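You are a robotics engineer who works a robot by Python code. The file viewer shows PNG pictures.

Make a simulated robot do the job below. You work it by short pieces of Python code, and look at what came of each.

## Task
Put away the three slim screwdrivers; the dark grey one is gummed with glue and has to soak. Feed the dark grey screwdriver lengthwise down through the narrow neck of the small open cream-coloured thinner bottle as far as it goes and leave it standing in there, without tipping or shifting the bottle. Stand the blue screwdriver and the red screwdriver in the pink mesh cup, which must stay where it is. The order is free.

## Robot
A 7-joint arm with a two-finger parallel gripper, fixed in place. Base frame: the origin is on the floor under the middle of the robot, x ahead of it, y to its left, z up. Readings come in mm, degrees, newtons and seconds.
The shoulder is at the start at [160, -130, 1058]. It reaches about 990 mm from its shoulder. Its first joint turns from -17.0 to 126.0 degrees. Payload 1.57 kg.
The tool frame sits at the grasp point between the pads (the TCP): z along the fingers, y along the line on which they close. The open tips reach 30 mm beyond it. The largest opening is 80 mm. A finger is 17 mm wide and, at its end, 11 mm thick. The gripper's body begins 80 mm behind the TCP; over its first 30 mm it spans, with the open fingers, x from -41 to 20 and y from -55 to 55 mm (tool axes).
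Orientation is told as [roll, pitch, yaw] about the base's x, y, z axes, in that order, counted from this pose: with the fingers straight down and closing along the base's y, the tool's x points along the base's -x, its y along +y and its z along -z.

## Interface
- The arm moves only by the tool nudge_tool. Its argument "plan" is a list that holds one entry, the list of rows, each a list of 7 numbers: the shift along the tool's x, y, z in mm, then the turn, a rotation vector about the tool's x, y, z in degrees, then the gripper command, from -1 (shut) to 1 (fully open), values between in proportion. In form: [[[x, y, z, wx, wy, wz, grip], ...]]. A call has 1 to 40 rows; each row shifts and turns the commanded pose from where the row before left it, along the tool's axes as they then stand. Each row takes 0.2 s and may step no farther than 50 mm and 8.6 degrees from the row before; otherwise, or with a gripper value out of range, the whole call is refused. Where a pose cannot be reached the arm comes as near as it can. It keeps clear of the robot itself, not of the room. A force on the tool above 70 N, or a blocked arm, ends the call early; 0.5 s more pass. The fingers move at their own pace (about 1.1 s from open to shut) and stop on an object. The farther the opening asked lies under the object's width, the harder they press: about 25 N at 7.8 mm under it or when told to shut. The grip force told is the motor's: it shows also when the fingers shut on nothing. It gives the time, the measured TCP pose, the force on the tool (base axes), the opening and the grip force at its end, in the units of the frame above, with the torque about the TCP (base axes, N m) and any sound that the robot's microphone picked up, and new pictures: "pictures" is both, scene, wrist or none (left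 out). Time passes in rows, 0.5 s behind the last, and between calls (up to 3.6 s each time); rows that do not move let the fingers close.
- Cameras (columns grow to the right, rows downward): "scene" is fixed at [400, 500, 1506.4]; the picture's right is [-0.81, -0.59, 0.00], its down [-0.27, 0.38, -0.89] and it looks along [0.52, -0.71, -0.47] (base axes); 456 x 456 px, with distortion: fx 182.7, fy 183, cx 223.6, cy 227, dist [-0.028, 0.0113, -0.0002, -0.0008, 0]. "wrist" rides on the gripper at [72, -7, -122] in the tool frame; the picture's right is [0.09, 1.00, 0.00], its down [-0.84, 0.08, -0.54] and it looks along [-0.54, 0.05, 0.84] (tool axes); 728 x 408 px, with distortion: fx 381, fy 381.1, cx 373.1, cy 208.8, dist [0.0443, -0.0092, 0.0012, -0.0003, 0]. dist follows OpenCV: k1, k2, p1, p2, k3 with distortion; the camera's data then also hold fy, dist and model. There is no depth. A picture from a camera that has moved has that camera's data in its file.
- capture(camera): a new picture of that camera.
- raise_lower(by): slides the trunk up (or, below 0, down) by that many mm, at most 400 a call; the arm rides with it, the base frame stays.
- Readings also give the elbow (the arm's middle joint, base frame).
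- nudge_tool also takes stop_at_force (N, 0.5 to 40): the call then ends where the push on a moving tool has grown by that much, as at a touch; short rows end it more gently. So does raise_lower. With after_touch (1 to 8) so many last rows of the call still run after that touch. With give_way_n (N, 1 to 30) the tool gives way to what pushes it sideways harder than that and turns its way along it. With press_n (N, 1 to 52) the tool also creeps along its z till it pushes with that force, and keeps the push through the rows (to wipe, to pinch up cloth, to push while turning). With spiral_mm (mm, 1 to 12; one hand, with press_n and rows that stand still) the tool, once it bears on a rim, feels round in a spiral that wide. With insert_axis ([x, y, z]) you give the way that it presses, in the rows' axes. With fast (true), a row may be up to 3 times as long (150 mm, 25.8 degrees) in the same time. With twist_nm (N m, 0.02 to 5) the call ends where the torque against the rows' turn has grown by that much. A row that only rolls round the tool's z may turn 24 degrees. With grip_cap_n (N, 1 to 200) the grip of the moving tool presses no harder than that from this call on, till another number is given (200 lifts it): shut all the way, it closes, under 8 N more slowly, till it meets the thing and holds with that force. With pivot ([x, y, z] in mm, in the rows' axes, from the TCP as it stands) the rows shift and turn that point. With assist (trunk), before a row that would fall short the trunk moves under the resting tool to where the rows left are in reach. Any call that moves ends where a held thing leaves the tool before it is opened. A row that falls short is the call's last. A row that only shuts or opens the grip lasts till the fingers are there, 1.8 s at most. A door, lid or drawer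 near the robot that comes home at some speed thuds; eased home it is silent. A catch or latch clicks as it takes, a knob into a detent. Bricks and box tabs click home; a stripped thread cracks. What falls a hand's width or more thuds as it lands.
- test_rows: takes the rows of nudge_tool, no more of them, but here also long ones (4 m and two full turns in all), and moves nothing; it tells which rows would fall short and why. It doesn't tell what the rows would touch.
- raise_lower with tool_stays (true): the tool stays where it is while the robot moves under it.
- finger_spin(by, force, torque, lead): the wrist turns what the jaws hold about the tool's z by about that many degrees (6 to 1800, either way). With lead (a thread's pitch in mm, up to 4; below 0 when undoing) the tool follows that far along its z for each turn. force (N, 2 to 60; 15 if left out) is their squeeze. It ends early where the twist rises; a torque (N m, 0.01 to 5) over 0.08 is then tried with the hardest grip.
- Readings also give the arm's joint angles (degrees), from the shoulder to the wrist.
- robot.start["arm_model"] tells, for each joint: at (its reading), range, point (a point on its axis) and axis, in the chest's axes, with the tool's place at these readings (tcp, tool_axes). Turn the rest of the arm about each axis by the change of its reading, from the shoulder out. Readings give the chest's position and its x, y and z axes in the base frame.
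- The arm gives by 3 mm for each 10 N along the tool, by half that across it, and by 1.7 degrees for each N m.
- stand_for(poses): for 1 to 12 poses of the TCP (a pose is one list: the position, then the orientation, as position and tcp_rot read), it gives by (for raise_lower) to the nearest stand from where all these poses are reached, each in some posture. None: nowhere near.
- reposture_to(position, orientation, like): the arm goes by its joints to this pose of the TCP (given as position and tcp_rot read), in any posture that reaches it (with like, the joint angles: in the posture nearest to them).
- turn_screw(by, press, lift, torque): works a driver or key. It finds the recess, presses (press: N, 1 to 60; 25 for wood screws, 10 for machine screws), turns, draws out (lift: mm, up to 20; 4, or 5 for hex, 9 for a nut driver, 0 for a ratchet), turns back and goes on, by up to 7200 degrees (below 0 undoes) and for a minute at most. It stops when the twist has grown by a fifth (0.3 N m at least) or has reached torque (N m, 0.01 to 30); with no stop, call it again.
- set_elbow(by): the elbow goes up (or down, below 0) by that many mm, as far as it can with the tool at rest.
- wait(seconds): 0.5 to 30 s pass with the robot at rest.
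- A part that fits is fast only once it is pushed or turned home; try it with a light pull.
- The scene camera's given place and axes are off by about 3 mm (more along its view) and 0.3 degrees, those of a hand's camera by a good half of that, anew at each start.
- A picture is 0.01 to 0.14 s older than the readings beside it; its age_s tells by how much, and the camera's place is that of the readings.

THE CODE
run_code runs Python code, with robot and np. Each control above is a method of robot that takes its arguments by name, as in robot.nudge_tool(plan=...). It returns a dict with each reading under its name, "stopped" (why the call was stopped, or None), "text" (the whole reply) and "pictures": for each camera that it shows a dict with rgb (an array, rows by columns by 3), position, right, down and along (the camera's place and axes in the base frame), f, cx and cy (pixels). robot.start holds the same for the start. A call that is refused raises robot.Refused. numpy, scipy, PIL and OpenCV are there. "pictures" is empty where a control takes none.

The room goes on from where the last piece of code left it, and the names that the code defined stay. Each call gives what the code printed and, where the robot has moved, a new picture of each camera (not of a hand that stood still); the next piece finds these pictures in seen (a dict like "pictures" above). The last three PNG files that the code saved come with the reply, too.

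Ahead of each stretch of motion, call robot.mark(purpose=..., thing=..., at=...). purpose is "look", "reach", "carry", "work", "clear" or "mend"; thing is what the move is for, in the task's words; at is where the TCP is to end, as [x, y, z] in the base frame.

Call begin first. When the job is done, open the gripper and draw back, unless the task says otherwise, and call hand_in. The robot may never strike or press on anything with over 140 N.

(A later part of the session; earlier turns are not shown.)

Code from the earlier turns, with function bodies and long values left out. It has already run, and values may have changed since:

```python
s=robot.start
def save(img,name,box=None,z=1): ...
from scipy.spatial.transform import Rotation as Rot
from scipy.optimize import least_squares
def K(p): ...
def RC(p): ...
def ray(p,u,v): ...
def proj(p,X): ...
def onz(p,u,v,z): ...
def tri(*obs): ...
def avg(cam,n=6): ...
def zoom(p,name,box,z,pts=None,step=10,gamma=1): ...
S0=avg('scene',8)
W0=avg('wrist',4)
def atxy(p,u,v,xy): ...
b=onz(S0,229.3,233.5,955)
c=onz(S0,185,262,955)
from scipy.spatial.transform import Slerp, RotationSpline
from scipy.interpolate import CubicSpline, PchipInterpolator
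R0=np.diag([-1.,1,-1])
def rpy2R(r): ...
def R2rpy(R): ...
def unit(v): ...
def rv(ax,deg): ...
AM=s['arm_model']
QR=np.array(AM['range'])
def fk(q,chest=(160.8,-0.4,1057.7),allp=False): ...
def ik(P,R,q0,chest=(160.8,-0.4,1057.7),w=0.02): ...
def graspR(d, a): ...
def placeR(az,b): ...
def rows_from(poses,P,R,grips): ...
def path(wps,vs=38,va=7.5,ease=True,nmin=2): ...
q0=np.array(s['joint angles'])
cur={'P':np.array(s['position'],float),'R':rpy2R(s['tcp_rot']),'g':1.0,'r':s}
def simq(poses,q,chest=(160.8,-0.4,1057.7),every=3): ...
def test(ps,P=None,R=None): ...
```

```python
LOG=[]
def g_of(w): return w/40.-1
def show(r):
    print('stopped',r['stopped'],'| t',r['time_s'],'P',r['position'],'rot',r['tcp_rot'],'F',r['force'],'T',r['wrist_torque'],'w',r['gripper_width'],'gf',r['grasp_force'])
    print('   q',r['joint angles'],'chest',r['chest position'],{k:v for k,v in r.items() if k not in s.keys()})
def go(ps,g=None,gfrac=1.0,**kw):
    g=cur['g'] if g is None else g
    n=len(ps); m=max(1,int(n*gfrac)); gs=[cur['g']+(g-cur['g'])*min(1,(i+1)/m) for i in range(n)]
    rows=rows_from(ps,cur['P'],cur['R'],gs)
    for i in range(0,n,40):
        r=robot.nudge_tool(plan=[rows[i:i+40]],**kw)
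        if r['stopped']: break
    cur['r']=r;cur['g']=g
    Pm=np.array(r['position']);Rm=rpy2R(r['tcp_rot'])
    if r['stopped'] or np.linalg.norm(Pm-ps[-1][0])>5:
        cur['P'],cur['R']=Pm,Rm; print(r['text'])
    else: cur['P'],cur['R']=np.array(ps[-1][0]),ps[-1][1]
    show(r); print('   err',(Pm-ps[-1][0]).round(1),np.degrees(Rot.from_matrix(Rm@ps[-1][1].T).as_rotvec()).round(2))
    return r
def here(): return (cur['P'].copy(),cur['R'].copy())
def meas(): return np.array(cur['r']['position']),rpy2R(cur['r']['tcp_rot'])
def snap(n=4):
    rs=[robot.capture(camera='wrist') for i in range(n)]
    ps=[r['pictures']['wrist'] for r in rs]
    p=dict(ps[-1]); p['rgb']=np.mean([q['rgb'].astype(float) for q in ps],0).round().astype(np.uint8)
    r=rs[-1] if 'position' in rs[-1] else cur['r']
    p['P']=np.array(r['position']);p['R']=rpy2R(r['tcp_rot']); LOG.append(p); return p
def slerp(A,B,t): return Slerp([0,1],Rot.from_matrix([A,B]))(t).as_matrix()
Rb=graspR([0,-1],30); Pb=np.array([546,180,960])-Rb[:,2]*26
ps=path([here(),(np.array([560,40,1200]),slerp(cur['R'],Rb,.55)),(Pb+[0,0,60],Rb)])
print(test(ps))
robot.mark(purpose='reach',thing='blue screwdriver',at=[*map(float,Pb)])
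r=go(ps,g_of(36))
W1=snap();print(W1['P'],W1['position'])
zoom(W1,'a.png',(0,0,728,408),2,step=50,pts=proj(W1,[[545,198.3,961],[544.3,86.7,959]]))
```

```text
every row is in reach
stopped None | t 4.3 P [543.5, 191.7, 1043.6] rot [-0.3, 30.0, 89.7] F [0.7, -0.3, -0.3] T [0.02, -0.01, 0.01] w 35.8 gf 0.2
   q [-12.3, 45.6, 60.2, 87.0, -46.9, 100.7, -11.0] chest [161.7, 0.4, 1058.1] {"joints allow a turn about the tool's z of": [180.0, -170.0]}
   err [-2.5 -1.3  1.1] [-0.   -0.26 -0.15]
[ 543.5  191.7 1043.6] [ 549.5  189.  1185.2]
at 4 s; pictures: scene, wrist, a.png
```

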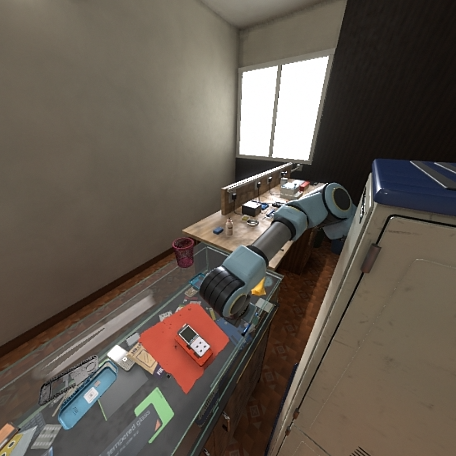

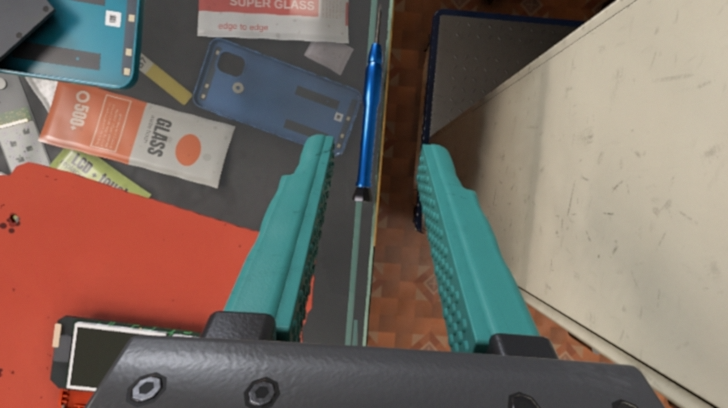

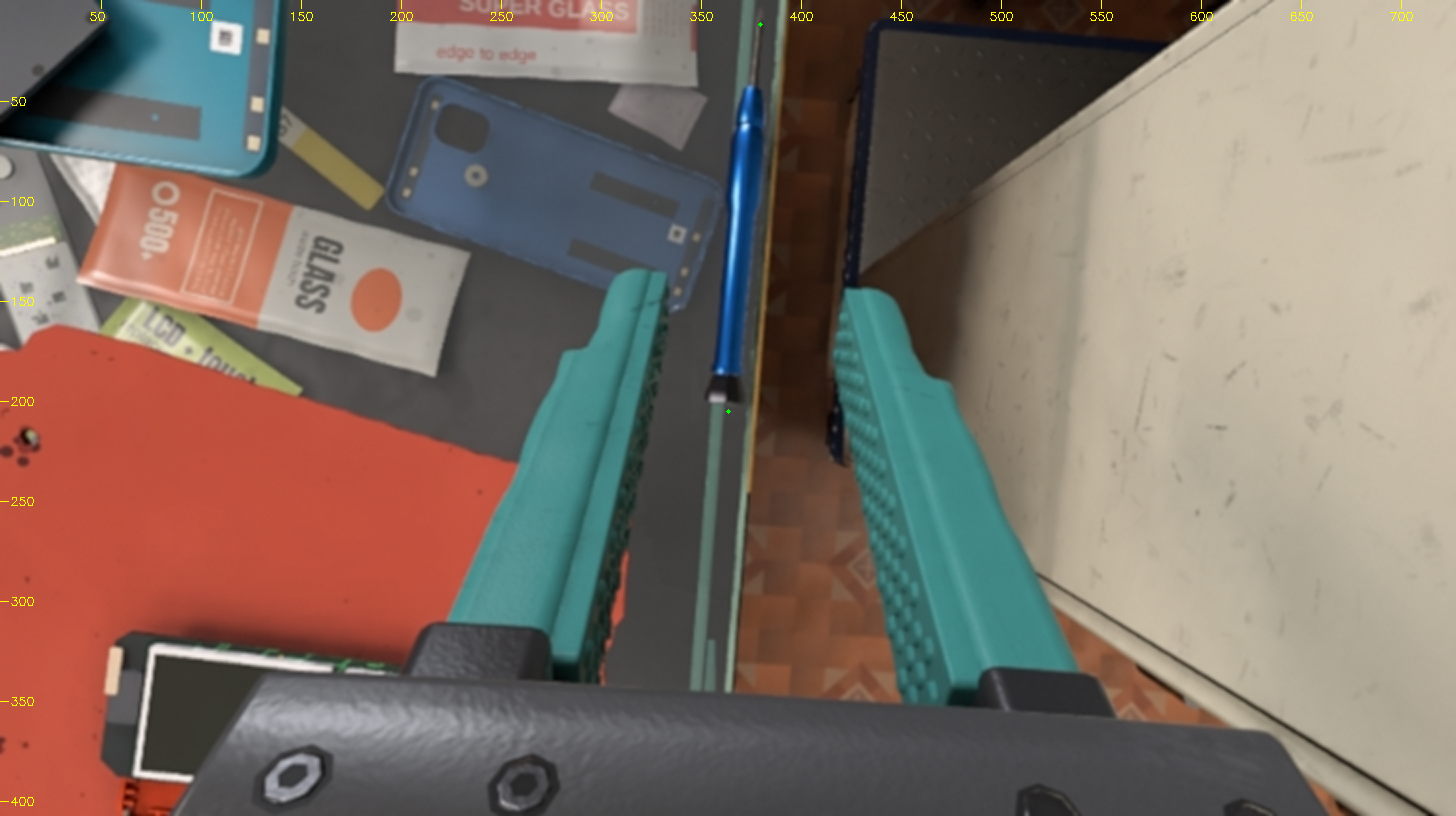

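```python
r=robot.capture(camera='wrist');print(r['text'])
W1=snap();print(W1['P'],W1['position'],R2rpy(W1['R']))
zoom(W1,'a.png',(330,0,420,110),9,gamma=.7)
zoom(W1,'b.png',(300,120,450,220),8,gamma=.7,pts=proj(W1,[W1['P']+W1['R']@np.array(v) for v in ([8.5,18,30],[8.5,-18,30],[-8.5,18,30],[-8.5,-18,30])]))
```

```text
taken
[ 543.5  191.7 1043.6] [ 549.5  189.  1185.2] [-0.3 30.  89.7]
at 4 s; pictures: a.png, b.png
```

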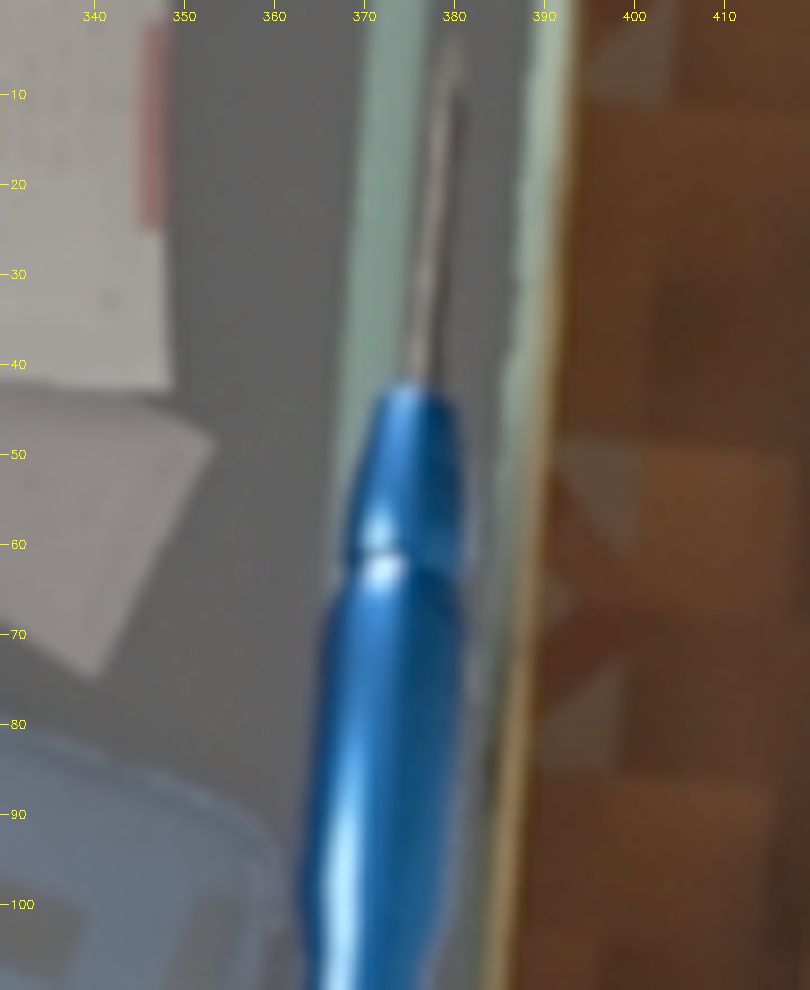

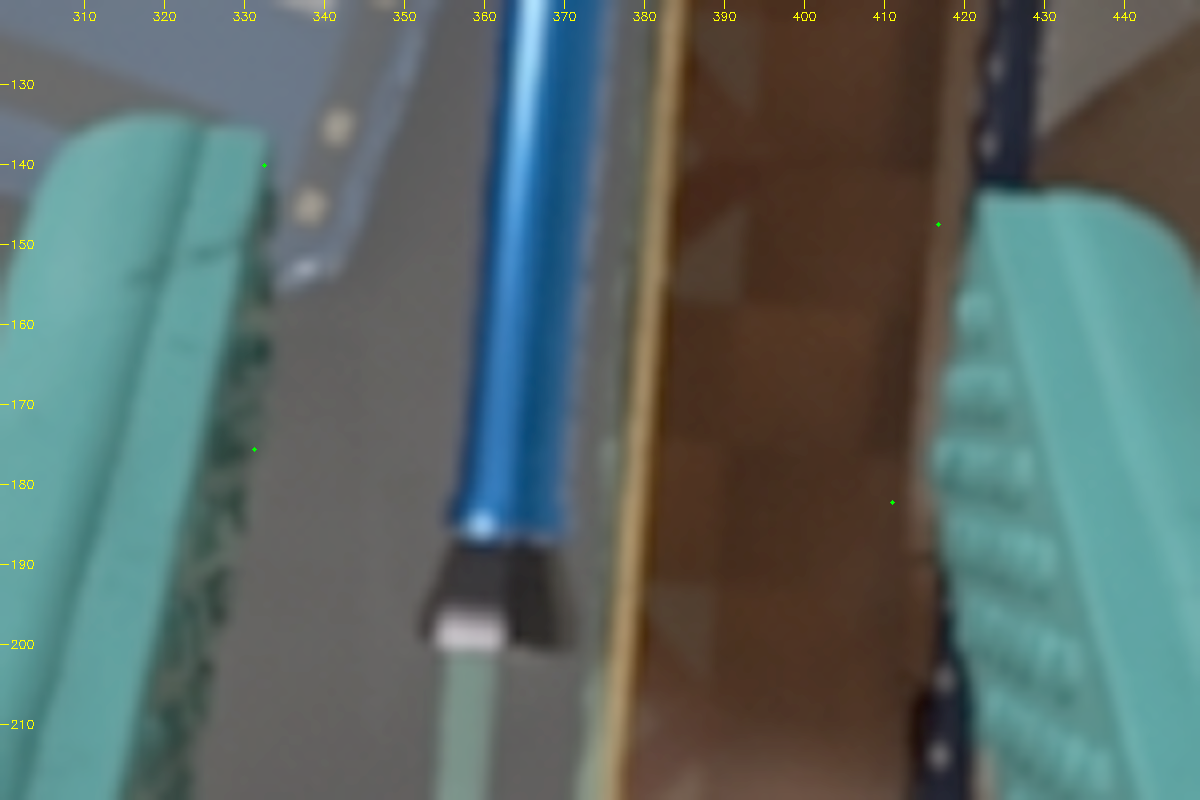

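```python
def corr(p,d):
    q=dict(p); q['position']=np.array(p['position'])+RC(p)@np.array(d); return q
for d in ([0,0,0],[-1.2,1.7,0]):
    A=corr(W0,d);B=corr(W1,d)
    print(d,'cap end',tri((A,528.7,141.2),(B,361.3,200.5)),'cap start',tri((A,523,140.4),(B,362.8,187)),'nose',tri((A,460.7,134.8),(B,375.6,42.5)),'tip',tri((A,446,133),(B,380,4)))
print(np.array([18.5,13,16.5,8,3.5])*226/381)
```

```text
[0, 0, 0] cap end (array([545.6 , 196.55, 963.17]), [1.6, 1.6]) cap start (array([545.25, 188.68, 963.16]), [1.6, 1.6]) nose (array([544.74, 105.54, 961.95]), [0.9, 0.9]) tip (array([543.71,  85.17, 963.38]), [1.2, 1.2])
[-1.2, 1.7, 0] cap end (array([547.47, 197.66, 961.07]), [0.5, 0.5]) cap start (array([547.12, 189.74, 960.99]), [0.5, 0.5]) nose (array([546.6 , 105.85, 959.6 ]), [0.1, 0.1]) tip (array([545.55,  85.29, 961.08]), [0.2, 0.2])
[10.97  7.71  9.79  4.75  2.08]
at 4 s; pictures: none, as the robot has not moved
```

```python
DC=[-1.2,1.7,0]
Rb=graspR([-0.012,-1],30)
CORNER=np.array([-8.5,0,30])
Pb=np.array([547.1,181.5,959.5])-Rb@CORNER
robot.mark(purpose='reach',thing='blue screwdriver',at=[*map(float,Pb)])
r=go(path([here(),(Pb+[1,0.5,0],Rb)],vs=18),g_of(28))
print(Pb, 'corner',meas()[0]+meas()[1]@CORNER)
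W2=snap();print(W2['position']-W2['R']@np.array([72,-7,-122]))
zoom(W2,'a.png',(290,0,470,220),5,step=20,gamma=.7,pts=proj(corr(W2,DC),[[547.47,197.66,961.07],[547.12,189.74,961],[546.6,105.85,959.6]]))
```

```text
stopped None | t 5.8 P [546.1, 189.1, 991.5] rot [-0.3, 30.0, 89.4] F [-0.3, -0.7, -0.2] T [0.01, 0.01, 0.02] w 29.6 gf 0.0
   q [-11.8, 50.3, 59.9, 90.2, -50.4, 97.0, -7.1] chest [160.7, -0.5, 1057.3] {"joints allow a turn about the tool's z of": [180.0, -170.0]}
   err [-2.1 -0.5  1.8] [-0.   -0.26  0.24]
[547.19 189.14 989.73] corner [546.18 181.46 961.27]
[545.15 188.6  991.11]
at 6 s; pictures: scene, wrist, a.png
```

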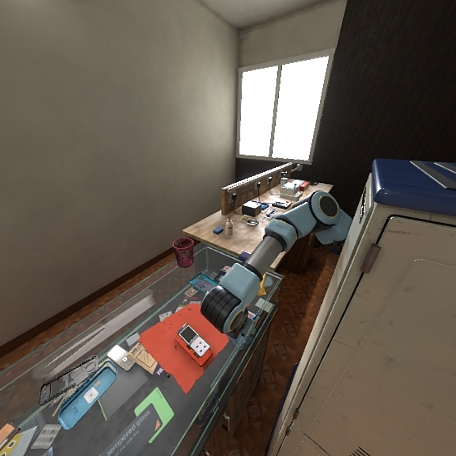

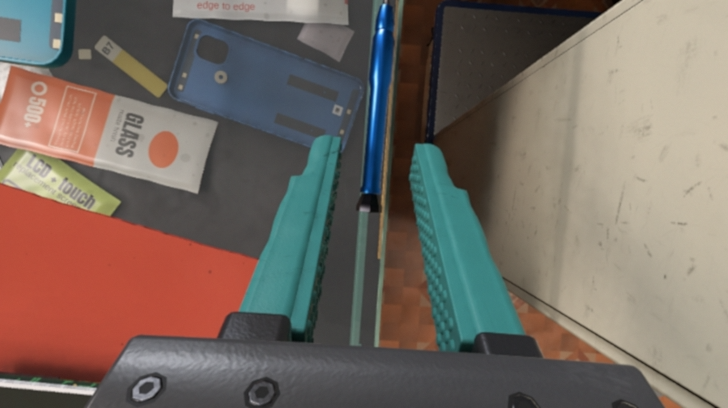

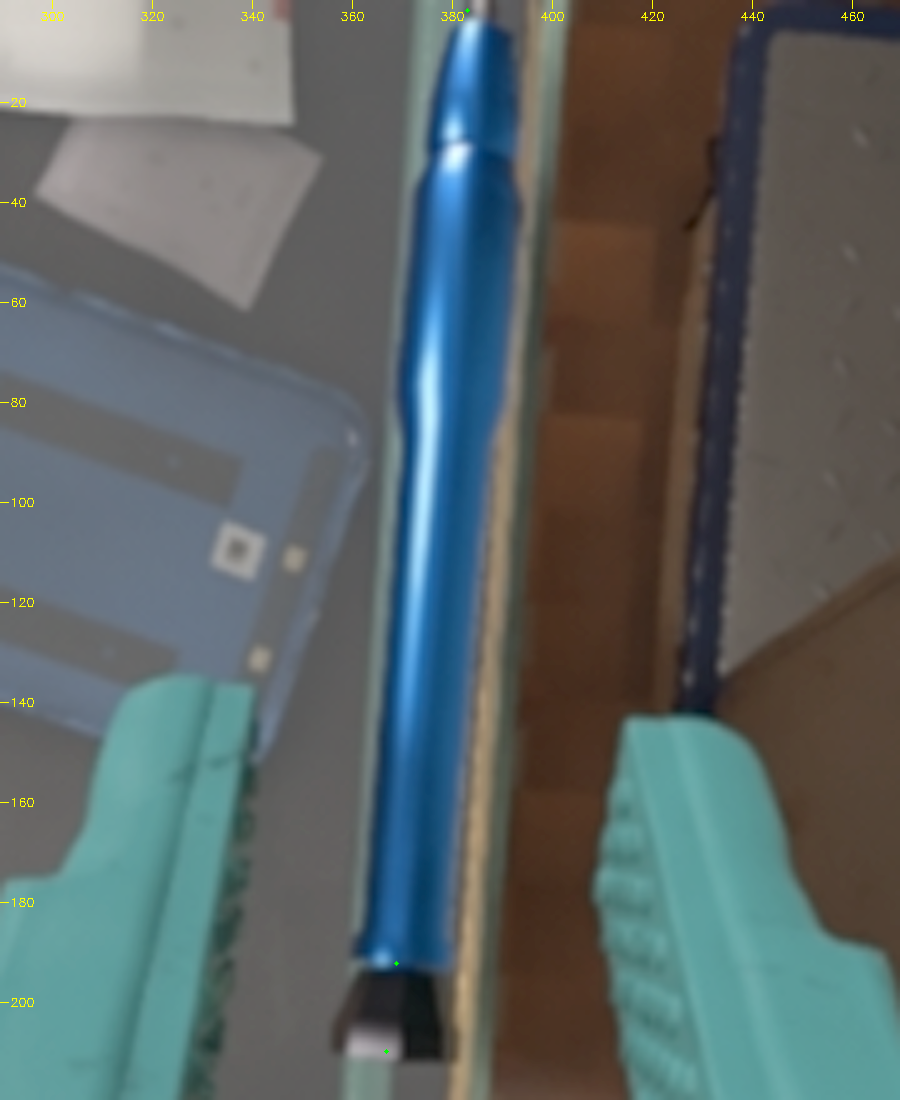

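```python
RCT=R0.T@RC(W0)
def campose(p):
    R=Rot.from_matrix(RC(p)@RCT.T).as_matrix(); return p['position']-R@np.array([72,-7,-122]),R
for w in (W1,W2): print(campose(w)[0],R2rpy(campose(w)[1]),R2rpy(w['R']))
def line(d,n): 
    P,R=here(); return [(P+np.array(d,float)*(i+1)/n,R) for i in range(n)]
r=go(line([0.5,0,-5.5],5),stop_at_force=2.0)
print('corner',meas()[0]+meas()[1]@CORNER)
W3=snap();P,R=campose(W3);print(P,R2rpy(R),P+R@CORNER)
zoom(W3,'a.png',(290,0,470,220),5,step=20,gamma=.7,pts=proj(corr(W3,DC),[[547.47,197.66,961.07],[547.12,189.74,961],[546.6,105.85,959.6]]))
```

```text
[ 543.31  190.34 1043.51] [-0.38 30.01 89.74] [-0.3 30.  89.7]
[545.08 188.3  991.12] [-0.27 30.13 89.31] [-0.3 30.  89.4]
stopped None | t 7.1 P [548.4, 190.3, 984.4] rot [-0.3, 30.0, 89.4] F [0.2, 0.9, -0.1] T [0.01, 0.0, 0.0] w 29.6 gf 0.1
   q [-12.0, 50.8, 59.5, 90.1, -50.7, 96.5, -7.1] chest [160.7, -0.5, 1057.3] {"joints allow a turn about the tool's z of": [180.0, -170.0]}
   err [-0.3  0.7  0.2] [-0.   -0.26  0.24]
corner [548.48 182.66 954.17]
[549.04 189.33 984.6 ] [-0.44 30.16 89.17] [549.16 181.61 954.39]
at 7 s; pictures: scene, wrist, a.png
```

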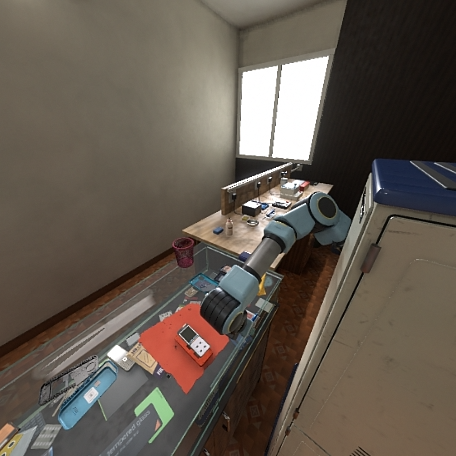

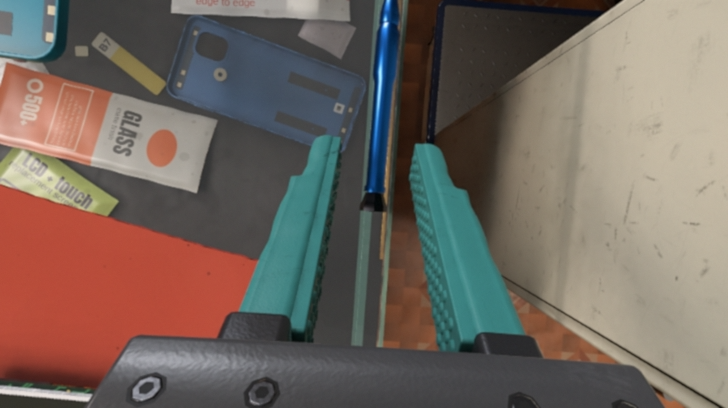

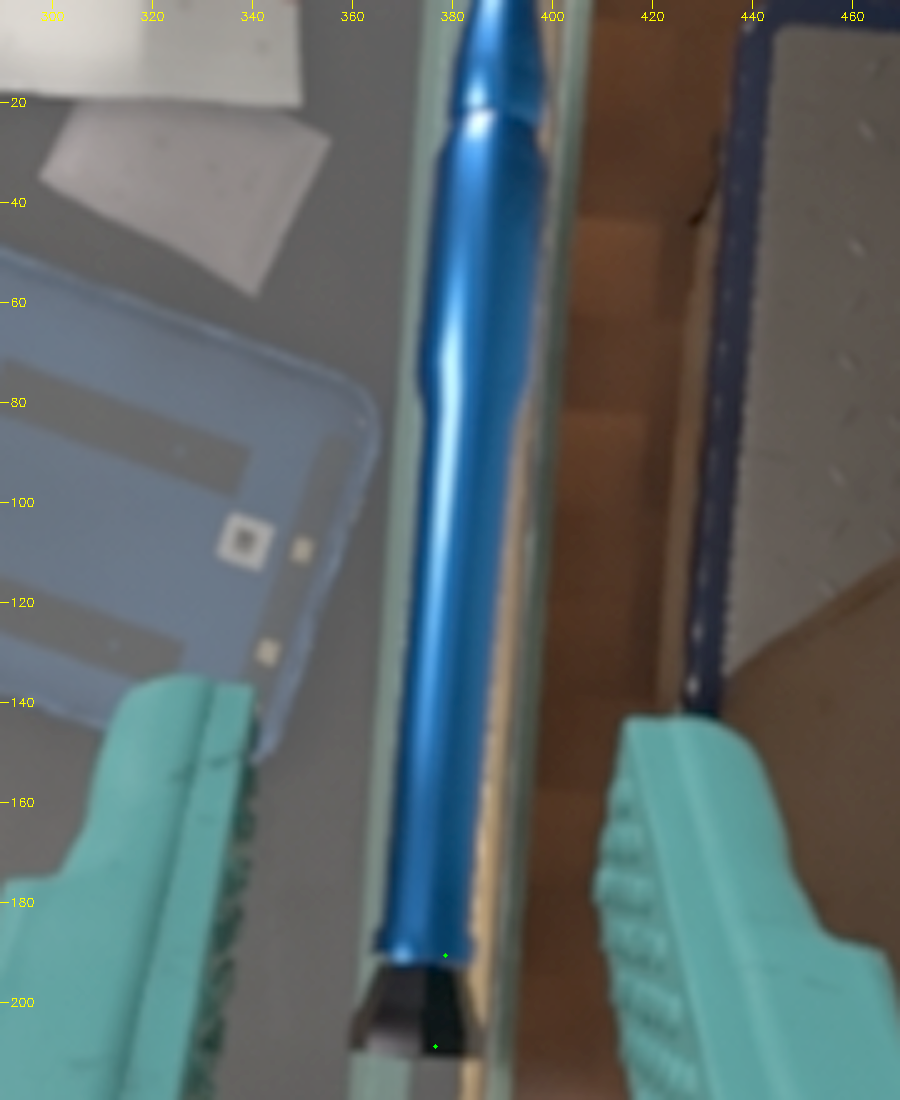

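```python
r=go(line([0,0,-3],4),stop_at_force=2.0)
print('corner',meas()[0]+meas()[1]@CORNER)
W4=snap();P,R=campose(W4);print(P,R2rpy(R),P+R@CORNER)
zoom(W4,'a.png',(290,0,470,220),5,step=20,gamma=.7,pts=proj(corr(W4,DC),[[547.47,197.66,961.07],[547.12,189.74,961],[546.6,105.85,959.6]]))
```

```text
stopped None | t 8.3 P [547.8, 190.0, 982.8] rot [-0.3, 30.0, 89.4] F [-0.2, 1.1, 0.6] T [0.01, 0.01, 0.0] w 29.6 gf 0.1
   q [-12.1, 51.0, 59.4, 90.2, -50.8, 96.3, -6.9] chest [160.7, -0.5, 1057.3] {"joints allow a turn about the tool's z of": [180.0, -170.0]}
   err [-0.9  0.4  1.6] [-0.   -0.26  0.24]
corner [547.88 182.36 952.57]
[546.48 189.51 982.81] [-0.27 30.29 89.28] [546.53 181.72 952.62]
at 8 s; pictures: scene, wrist, a.png
```

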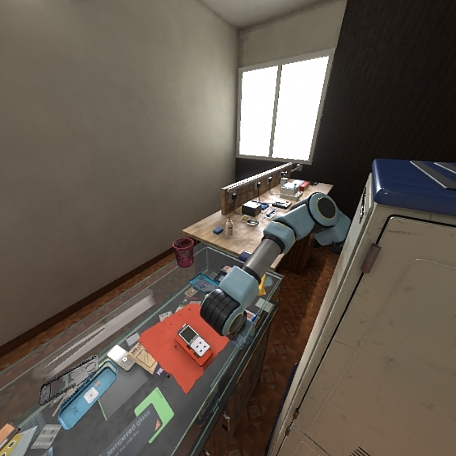

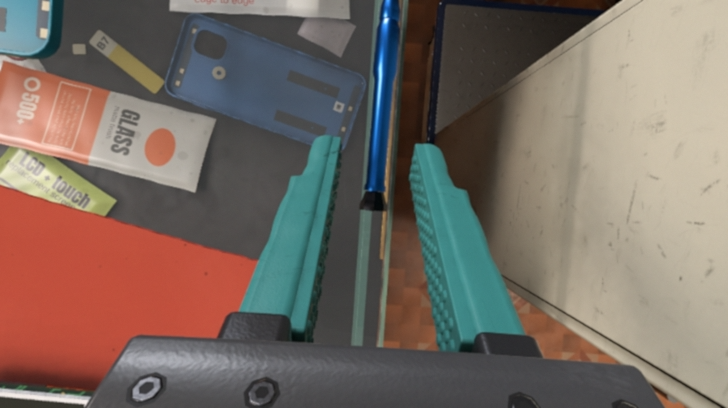

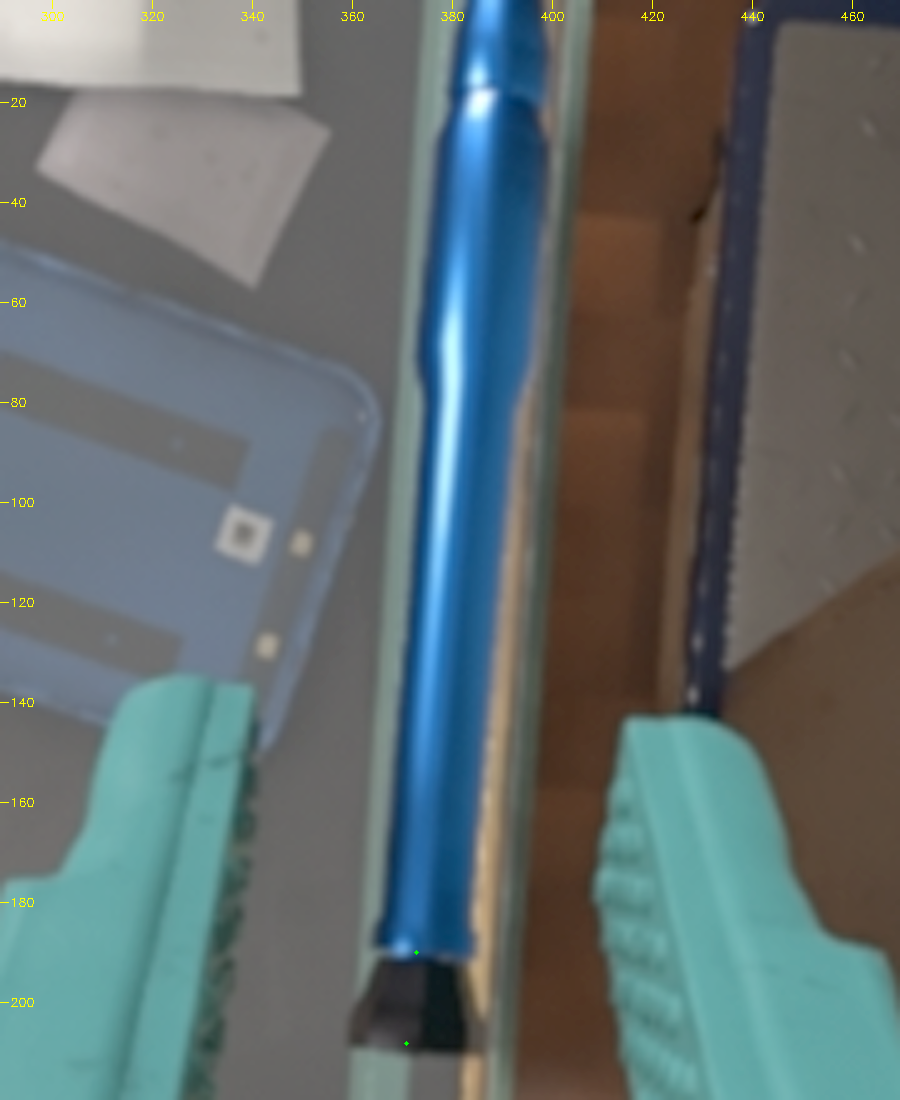

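```python
def grip(g,**kw):
    r=robot.nudge_tool(plan=[[[0,0,0,0,0,0,float(g)]]],**kw);cur['g']=g;cur['r']=r;show(r);return r
r=grip(-1)
W5=snap()
zoom(W5,'a.png',(290,0,470,220),5,step=20,gamma=.7)
# plan the carry
def held(P,R,pts): return (np.array(pts)-P)@R
HB=held(cur['P'],cur['R'],[[548.5,197.7,955.5],[547.3,84,955]]);HB[:,1]=0;print(HB)
CUP=np.array([953,56.])
Rc=placeR(10,47)
Pc=np.array([*CUP,1085])-Rc@HB[1]
Rv=placeR(22,30);Pv=np.array([800,75,1185.])
ps=path([here(),(cur['P']+[8,-3,60],cur['R']),(np.array([660,140,1150.]),slerp(cur['R'],Rv,.5)),(Pv,Rv)])
print(len(ps),test(ps)); print([int((p+r@HB[1])[2]) for p,r in ps])
ps2=path([(Pv,Rv),(Pc,Rc),(Pc-[0,0,125],Rc)])
print(Pc,test(ps+ps2))
```

```text
stopped None | t 9.1 P [547.5, 190.0, 983.0] rot [-0.2, 30.0, 89.4] F [0.2, 0.4, -0.2] T [0.01, -0.01, -0.01] w 8.9 gf 24.7
   q [-12.1, 51.0, 59.4, 90.2, -50.8, 96.4, -6.9] chest [160.7, -0.5, 1057.3] {'mean force': [0.17, -0.02, -0.05], "joints allow a turn about the tool's z of": [180.0, -170.0]}
[[-19.84   0.    18.25]
 [ 78.38   0.    75.54]]
16 every row is in reach
[966, 993, 1027, 1050, 1062, 1068, 1072, 1074, 1075, 1076, 1077, 1079, 1081, 1081, 1080, 1080]
[ 951.23   55.69 1193.84] every row is in reach
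at 9 s; pictures: scene, wrist, a.png
```

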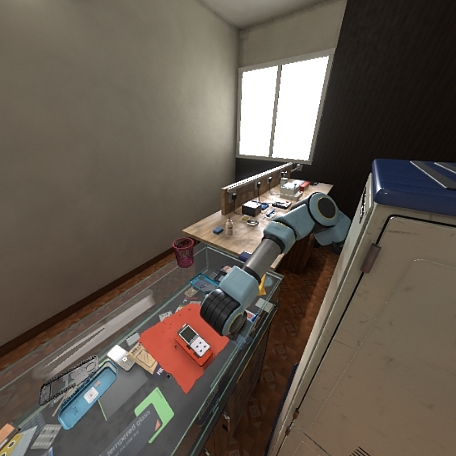

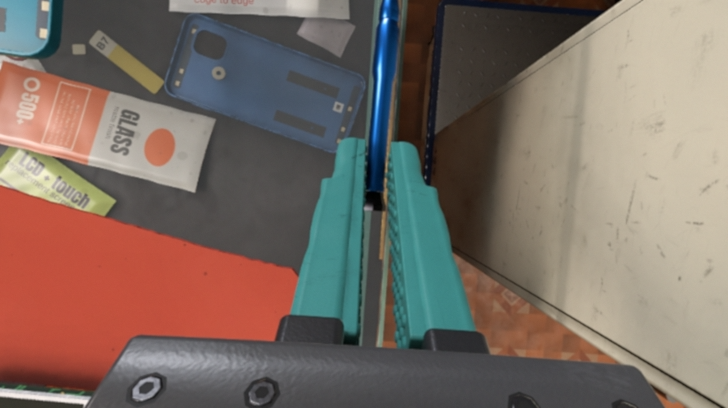

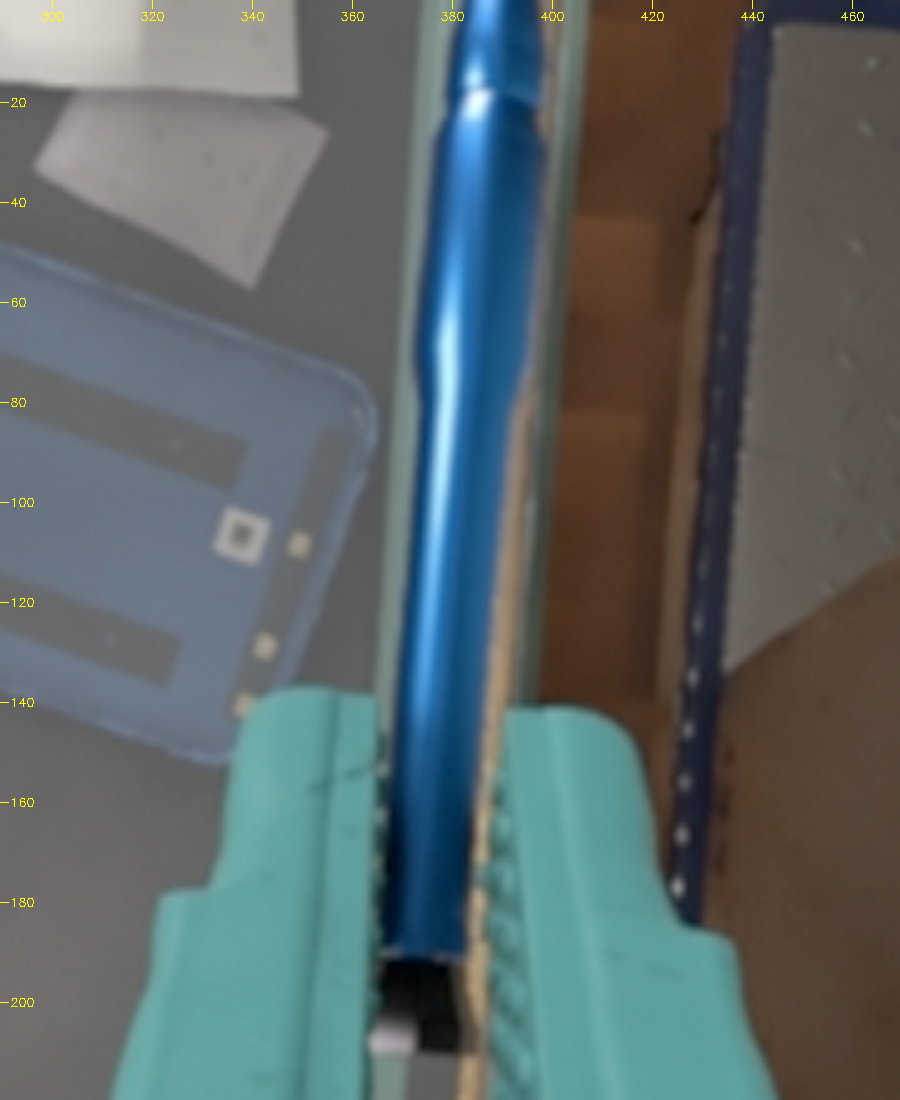

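```python
robot.mark(purpose='carry',thing='blue screwdriver',at=[951.,56.,1072.])
r=go(ps)
W6=snap();S6=avg('scene',4)
zoom(W6,'a.png',(0,0,728,408),2,step=50)
zoom(W6,'b.png',(180,0,440,220),5,step=20,gamma=.7)
```

```text
stopped None | t 13.5 P [797.6, 74.1, 1186.6] rot [-0.2, -29.8, 22.0] F [-0.5, 0.7, 0.0] T [0.01, -0.05, 0.0] w 8.9 gf 24.8
   q [19.5, 35.0, 61.6, 76.5, -40.9, 57.5, 21.1] chest [160.7, -0.9, 1057.1] {"joints allow a turn about the tool's z of": [170.0, -200.0]}
   err [-2.4 -0.9  1.6] [-0.24  0.12 -0.1 ]
at 13 s; pictures: scene, wrist, a.png, b.png
```

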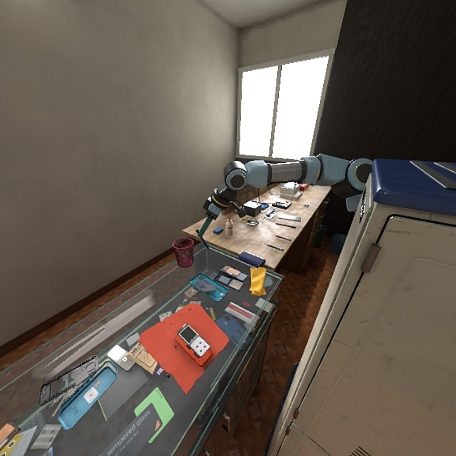

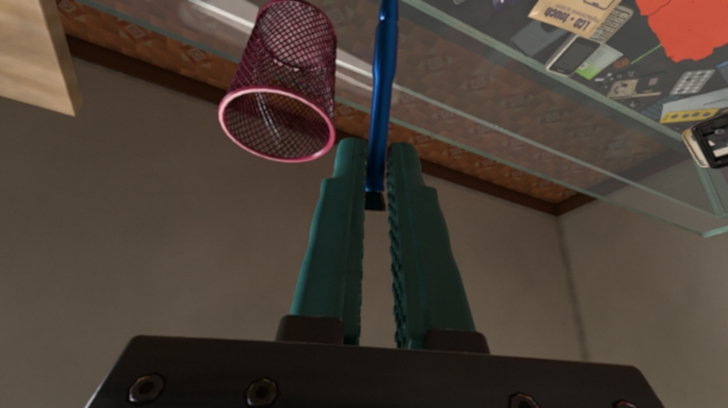

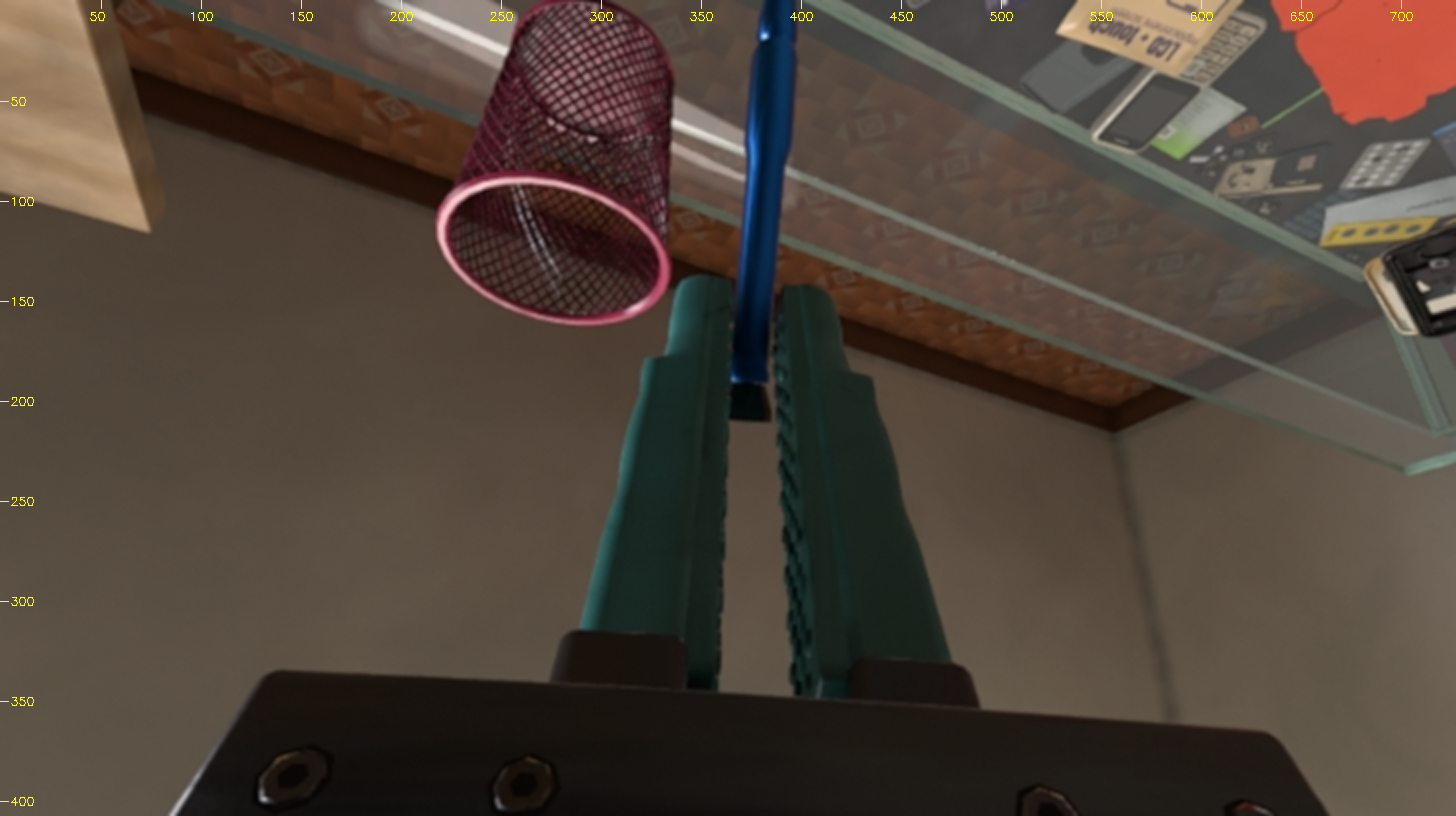

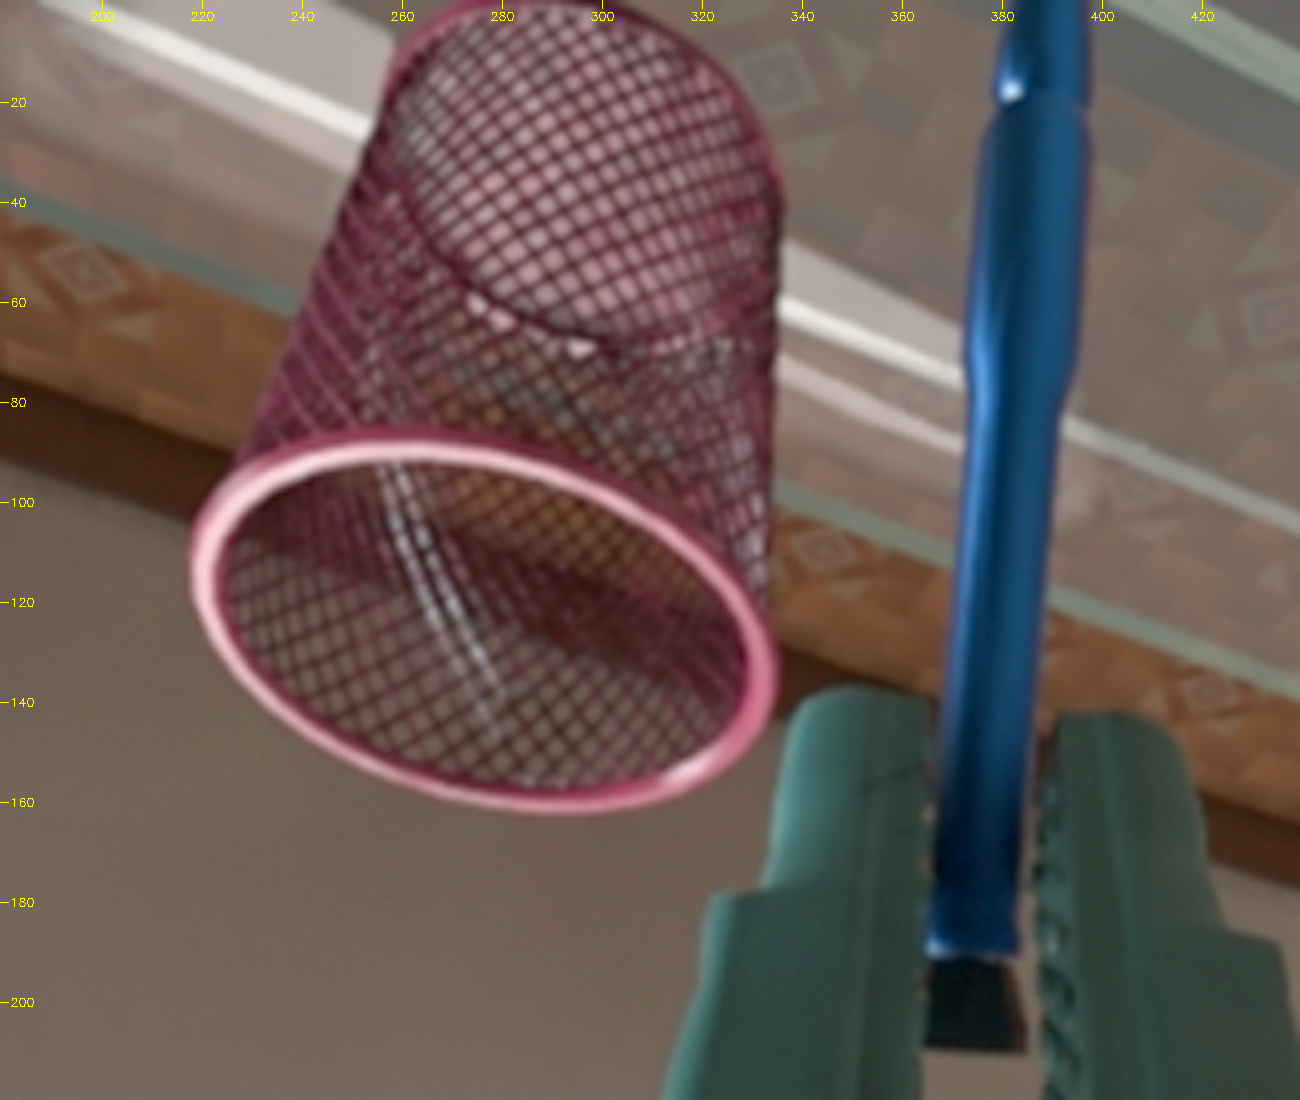

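```python
DC=[-1.2,1.7,1.4]
def zp(pts,box,z): return [((x/z-.5+box[0]),(y/z-.5+box[1])) for x,y in pts]
rim6=zp([(204,575),(240,497),(320,456),(420,446),(540,468),(650,520),(730,590),(762,670),(735,740),(650,790),(540,802),(420,780),(310,727),(235,655)],(180,0),5)
bot6=zp([(392,55),(450,8),(640,18),(720,70),(775,160),(420,245),(500,320),(600,355),(690,350)],(180,0),5)
bot0=zp([(232,310),(280,240),(360,195),(460,182),(560,197),(640,240),(695,305),(480,530),(400,522)],(350,300),12)
rimS=zp([(210,310),(240,250),(320,210),(400,201),(480,220),(530,270),(500,330),(420,370),(330,380),(250,365)],(160,225),16)
def fitcup(x):
    cx,cy,zb,zt,rb,rt=x; e=[]
    for p,pts,z,rr,w in ((corr(W6,DC),rim6,zt,rt,1),(corr(W6,DC),bot6,zb,rb,1),(corr(W0,DC),bot0,zb,rb,.5),(S0,rimS,zt,rt,.1)):
        e+=[w*(np.linalg.norm(onz(p,u,v,z)[:2]-[cx,cy])-rr) for u,v in pts]
    return np.array(e+[(zb-953)*.5])
o=least_squares(fitcup,[953,56,953,1060,36,46]);print(o.x,o.fun)
```

```text
[ 946.86   53.32  954.98 1062.4    38.66   43.72] [ 0.08  0.01  0.13  0.25  0.09 -0.16  0.18  0.17 -0.38 -0.49 -0.11  0.14  0.03 -0.24  0.13  0.22 -0.11  0.12 -0.86 -2.02 -0.54  0.25  0.86 -0.39
  0.27  0.77  0.46  0.18 -0.3  -0.18  1.84  1.28  0.53  1.42  1.84  1.64  0.85 -0.09 -0.91 -1.13 -0.91 -0.26  0.99]
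at 13 s; pictures: none, as the robot has not moved
```

```python
CUP=np.array([947,53.3])
Rc=placeR(22,47)
tipxy=CUP+[-2,1]
Pc=np.array([*tipxy,1082])-Rc@HB[1]
Pd=np.array([*tipxy,964])-Rc@HB[1]
Rm=placeR(22,43);Pm=np.array([*(tipxy-[50,-5]),1094])-Rm@HB[1]
ps=path([here(),(Pm,Rm),(Pc,Rc),(Pc-[0,0,35],Rc),(Pd,Rc)],vs=24)
print(len(ps),test(ps)); print(np.array([(p+r@HB[1]) for p,r in ps]).round(0).tolist())
robot.mark(purpose='carry',thing='blue screwdriver',at=[*map(float,Pd-[0,0,9])])
if 'every row' in test(ps):
    r=go(ps)
    W7=snap();S7=avg('scene',4)
    zoom(S7,'a.png',(150,190,240,280),10)
```

```text
14 every row is in reach
[[780.0, 64.0, 1083.0], [799.0, 63.0, 1088.0], [825.0, 62.0, 1092.0], [852.0, 61.0, 1094.0], [880.0, 60.0, 1094.0], [906.0, 58.0, 1093.0], [931.0, 56.0, 1089.0], [945.0, 54.0, 1074.0], [945.0, 54.0, 1051.0], [945.0, 54.0, 1029.0], [945.0, 54.0, 1006.0], [945.0, 54.0, 984.0], [945.0, 54.0, 969.0], [945.0, 54.0, 964.0]]
stopped None | t 16.8 P [941.3, 53.0, 1073.1] rot [-0.3, -46.9, 22.1] F [-1.1, -0.7, 0.9] T [-0.05, 0.01, -0.03] w 8.9 gf 25.2
   q [14.9, 50.3, 49.7, 71.7, -56.0, 29.1, 24.3] chest [161.0, -0.2, 1057.2] {"joints allow a turn about the tool's z of": [210.0, -200.0]}
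   err [-2.  -0.6  0.3] [-0.23  0.02 -0.12]
at 17 s; pictures: scene, wrist, a.png
```

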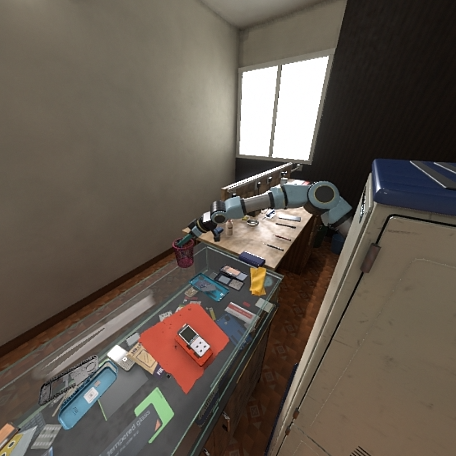

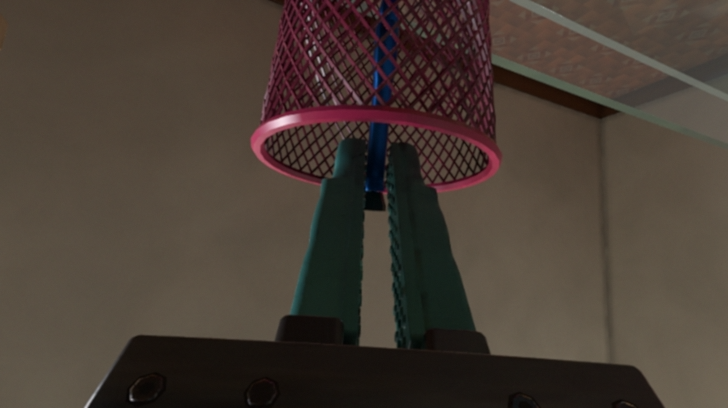

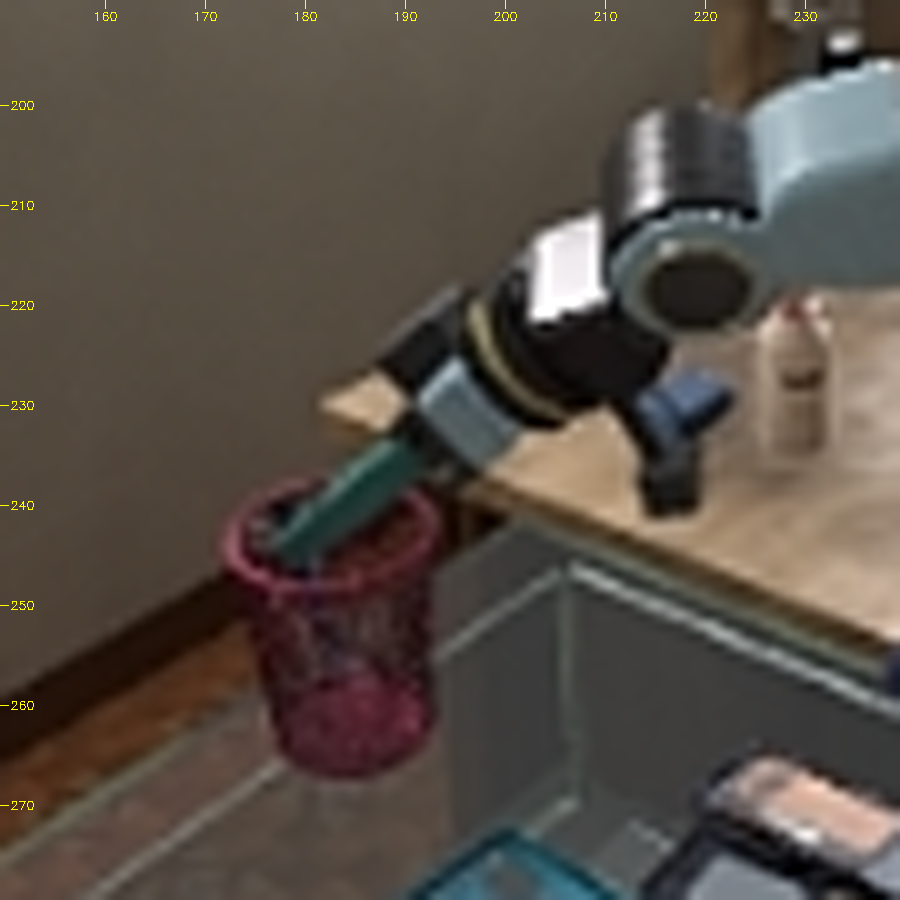

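```python
r=go(line([0,0,-13],9),stop_at_force=1.8)
W8=snap();print('tip',meas()[0]+meas()[1]@HB[1])
zoom(W8,'a.png',(240,0,520,240),4,step=20,gamma=.7)
```

```text
time_s: 18.9
position: [941.4, 52.2, 1064.9]
tcp_rot: [-0.3, -46.9, 22.1]
force: [-0.8, -0.3, -0.1]
wrist_torque: [0.0, 0.02, -0.02]
gripper_width: 8.9
grasp_force: 24.9
joint angles: [15.2, 50.9, 50.2, 72.4, -58.1, 28.7, 26.0]
elbow: [483.8, -187.3, 1291.3]
joints allow a turn about the tool's z of: [210.0, -200.0]
trunk travel left (down, up): [-633.0, 157.0]
chest position: [160.1, 0.1, 1057.4]
chest axes: [[1.0, 0.0, -0.0007], [0.0, 1.0, -0.0002], [0.0007, 0.0002, 1.0]]
stopped in row 8: the force on the tool changed by as much as was asked; the commanded pose now lies on the row's line, as far along as the tool got
stopped stopped in row 8: the force on the tool changed by as much as was asked; the commanded pose now lies on the row's line, as far along as the tool got | t 18.9 P [941.4, 52.2, 1064.9] rot [-0.3, -46.9, 22.1] F [-0.8, -0.3, -0.1] T [0.0, 0.02, -0.02] w 8.9 gf 24.9
   q [15.2, 50.9, 50.2, 72.4, -58.1, 28.7, 26.0] chest [160.1, 0.1, 1057.4] {"joints allow a turn about the tool's z of": [210.0, -200.0], 'stopped in row 8': "the force on the tool changed by as much as was asked; the commanded pose now lies on the row's line, as far along as the tool got"}
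   err [-1.9 -1.4  5.1] [-0.23  0.02 -0.12]
tip [943.03  52.44 956.06]
at 19 s; pictures: scene, wrist, a.png
```

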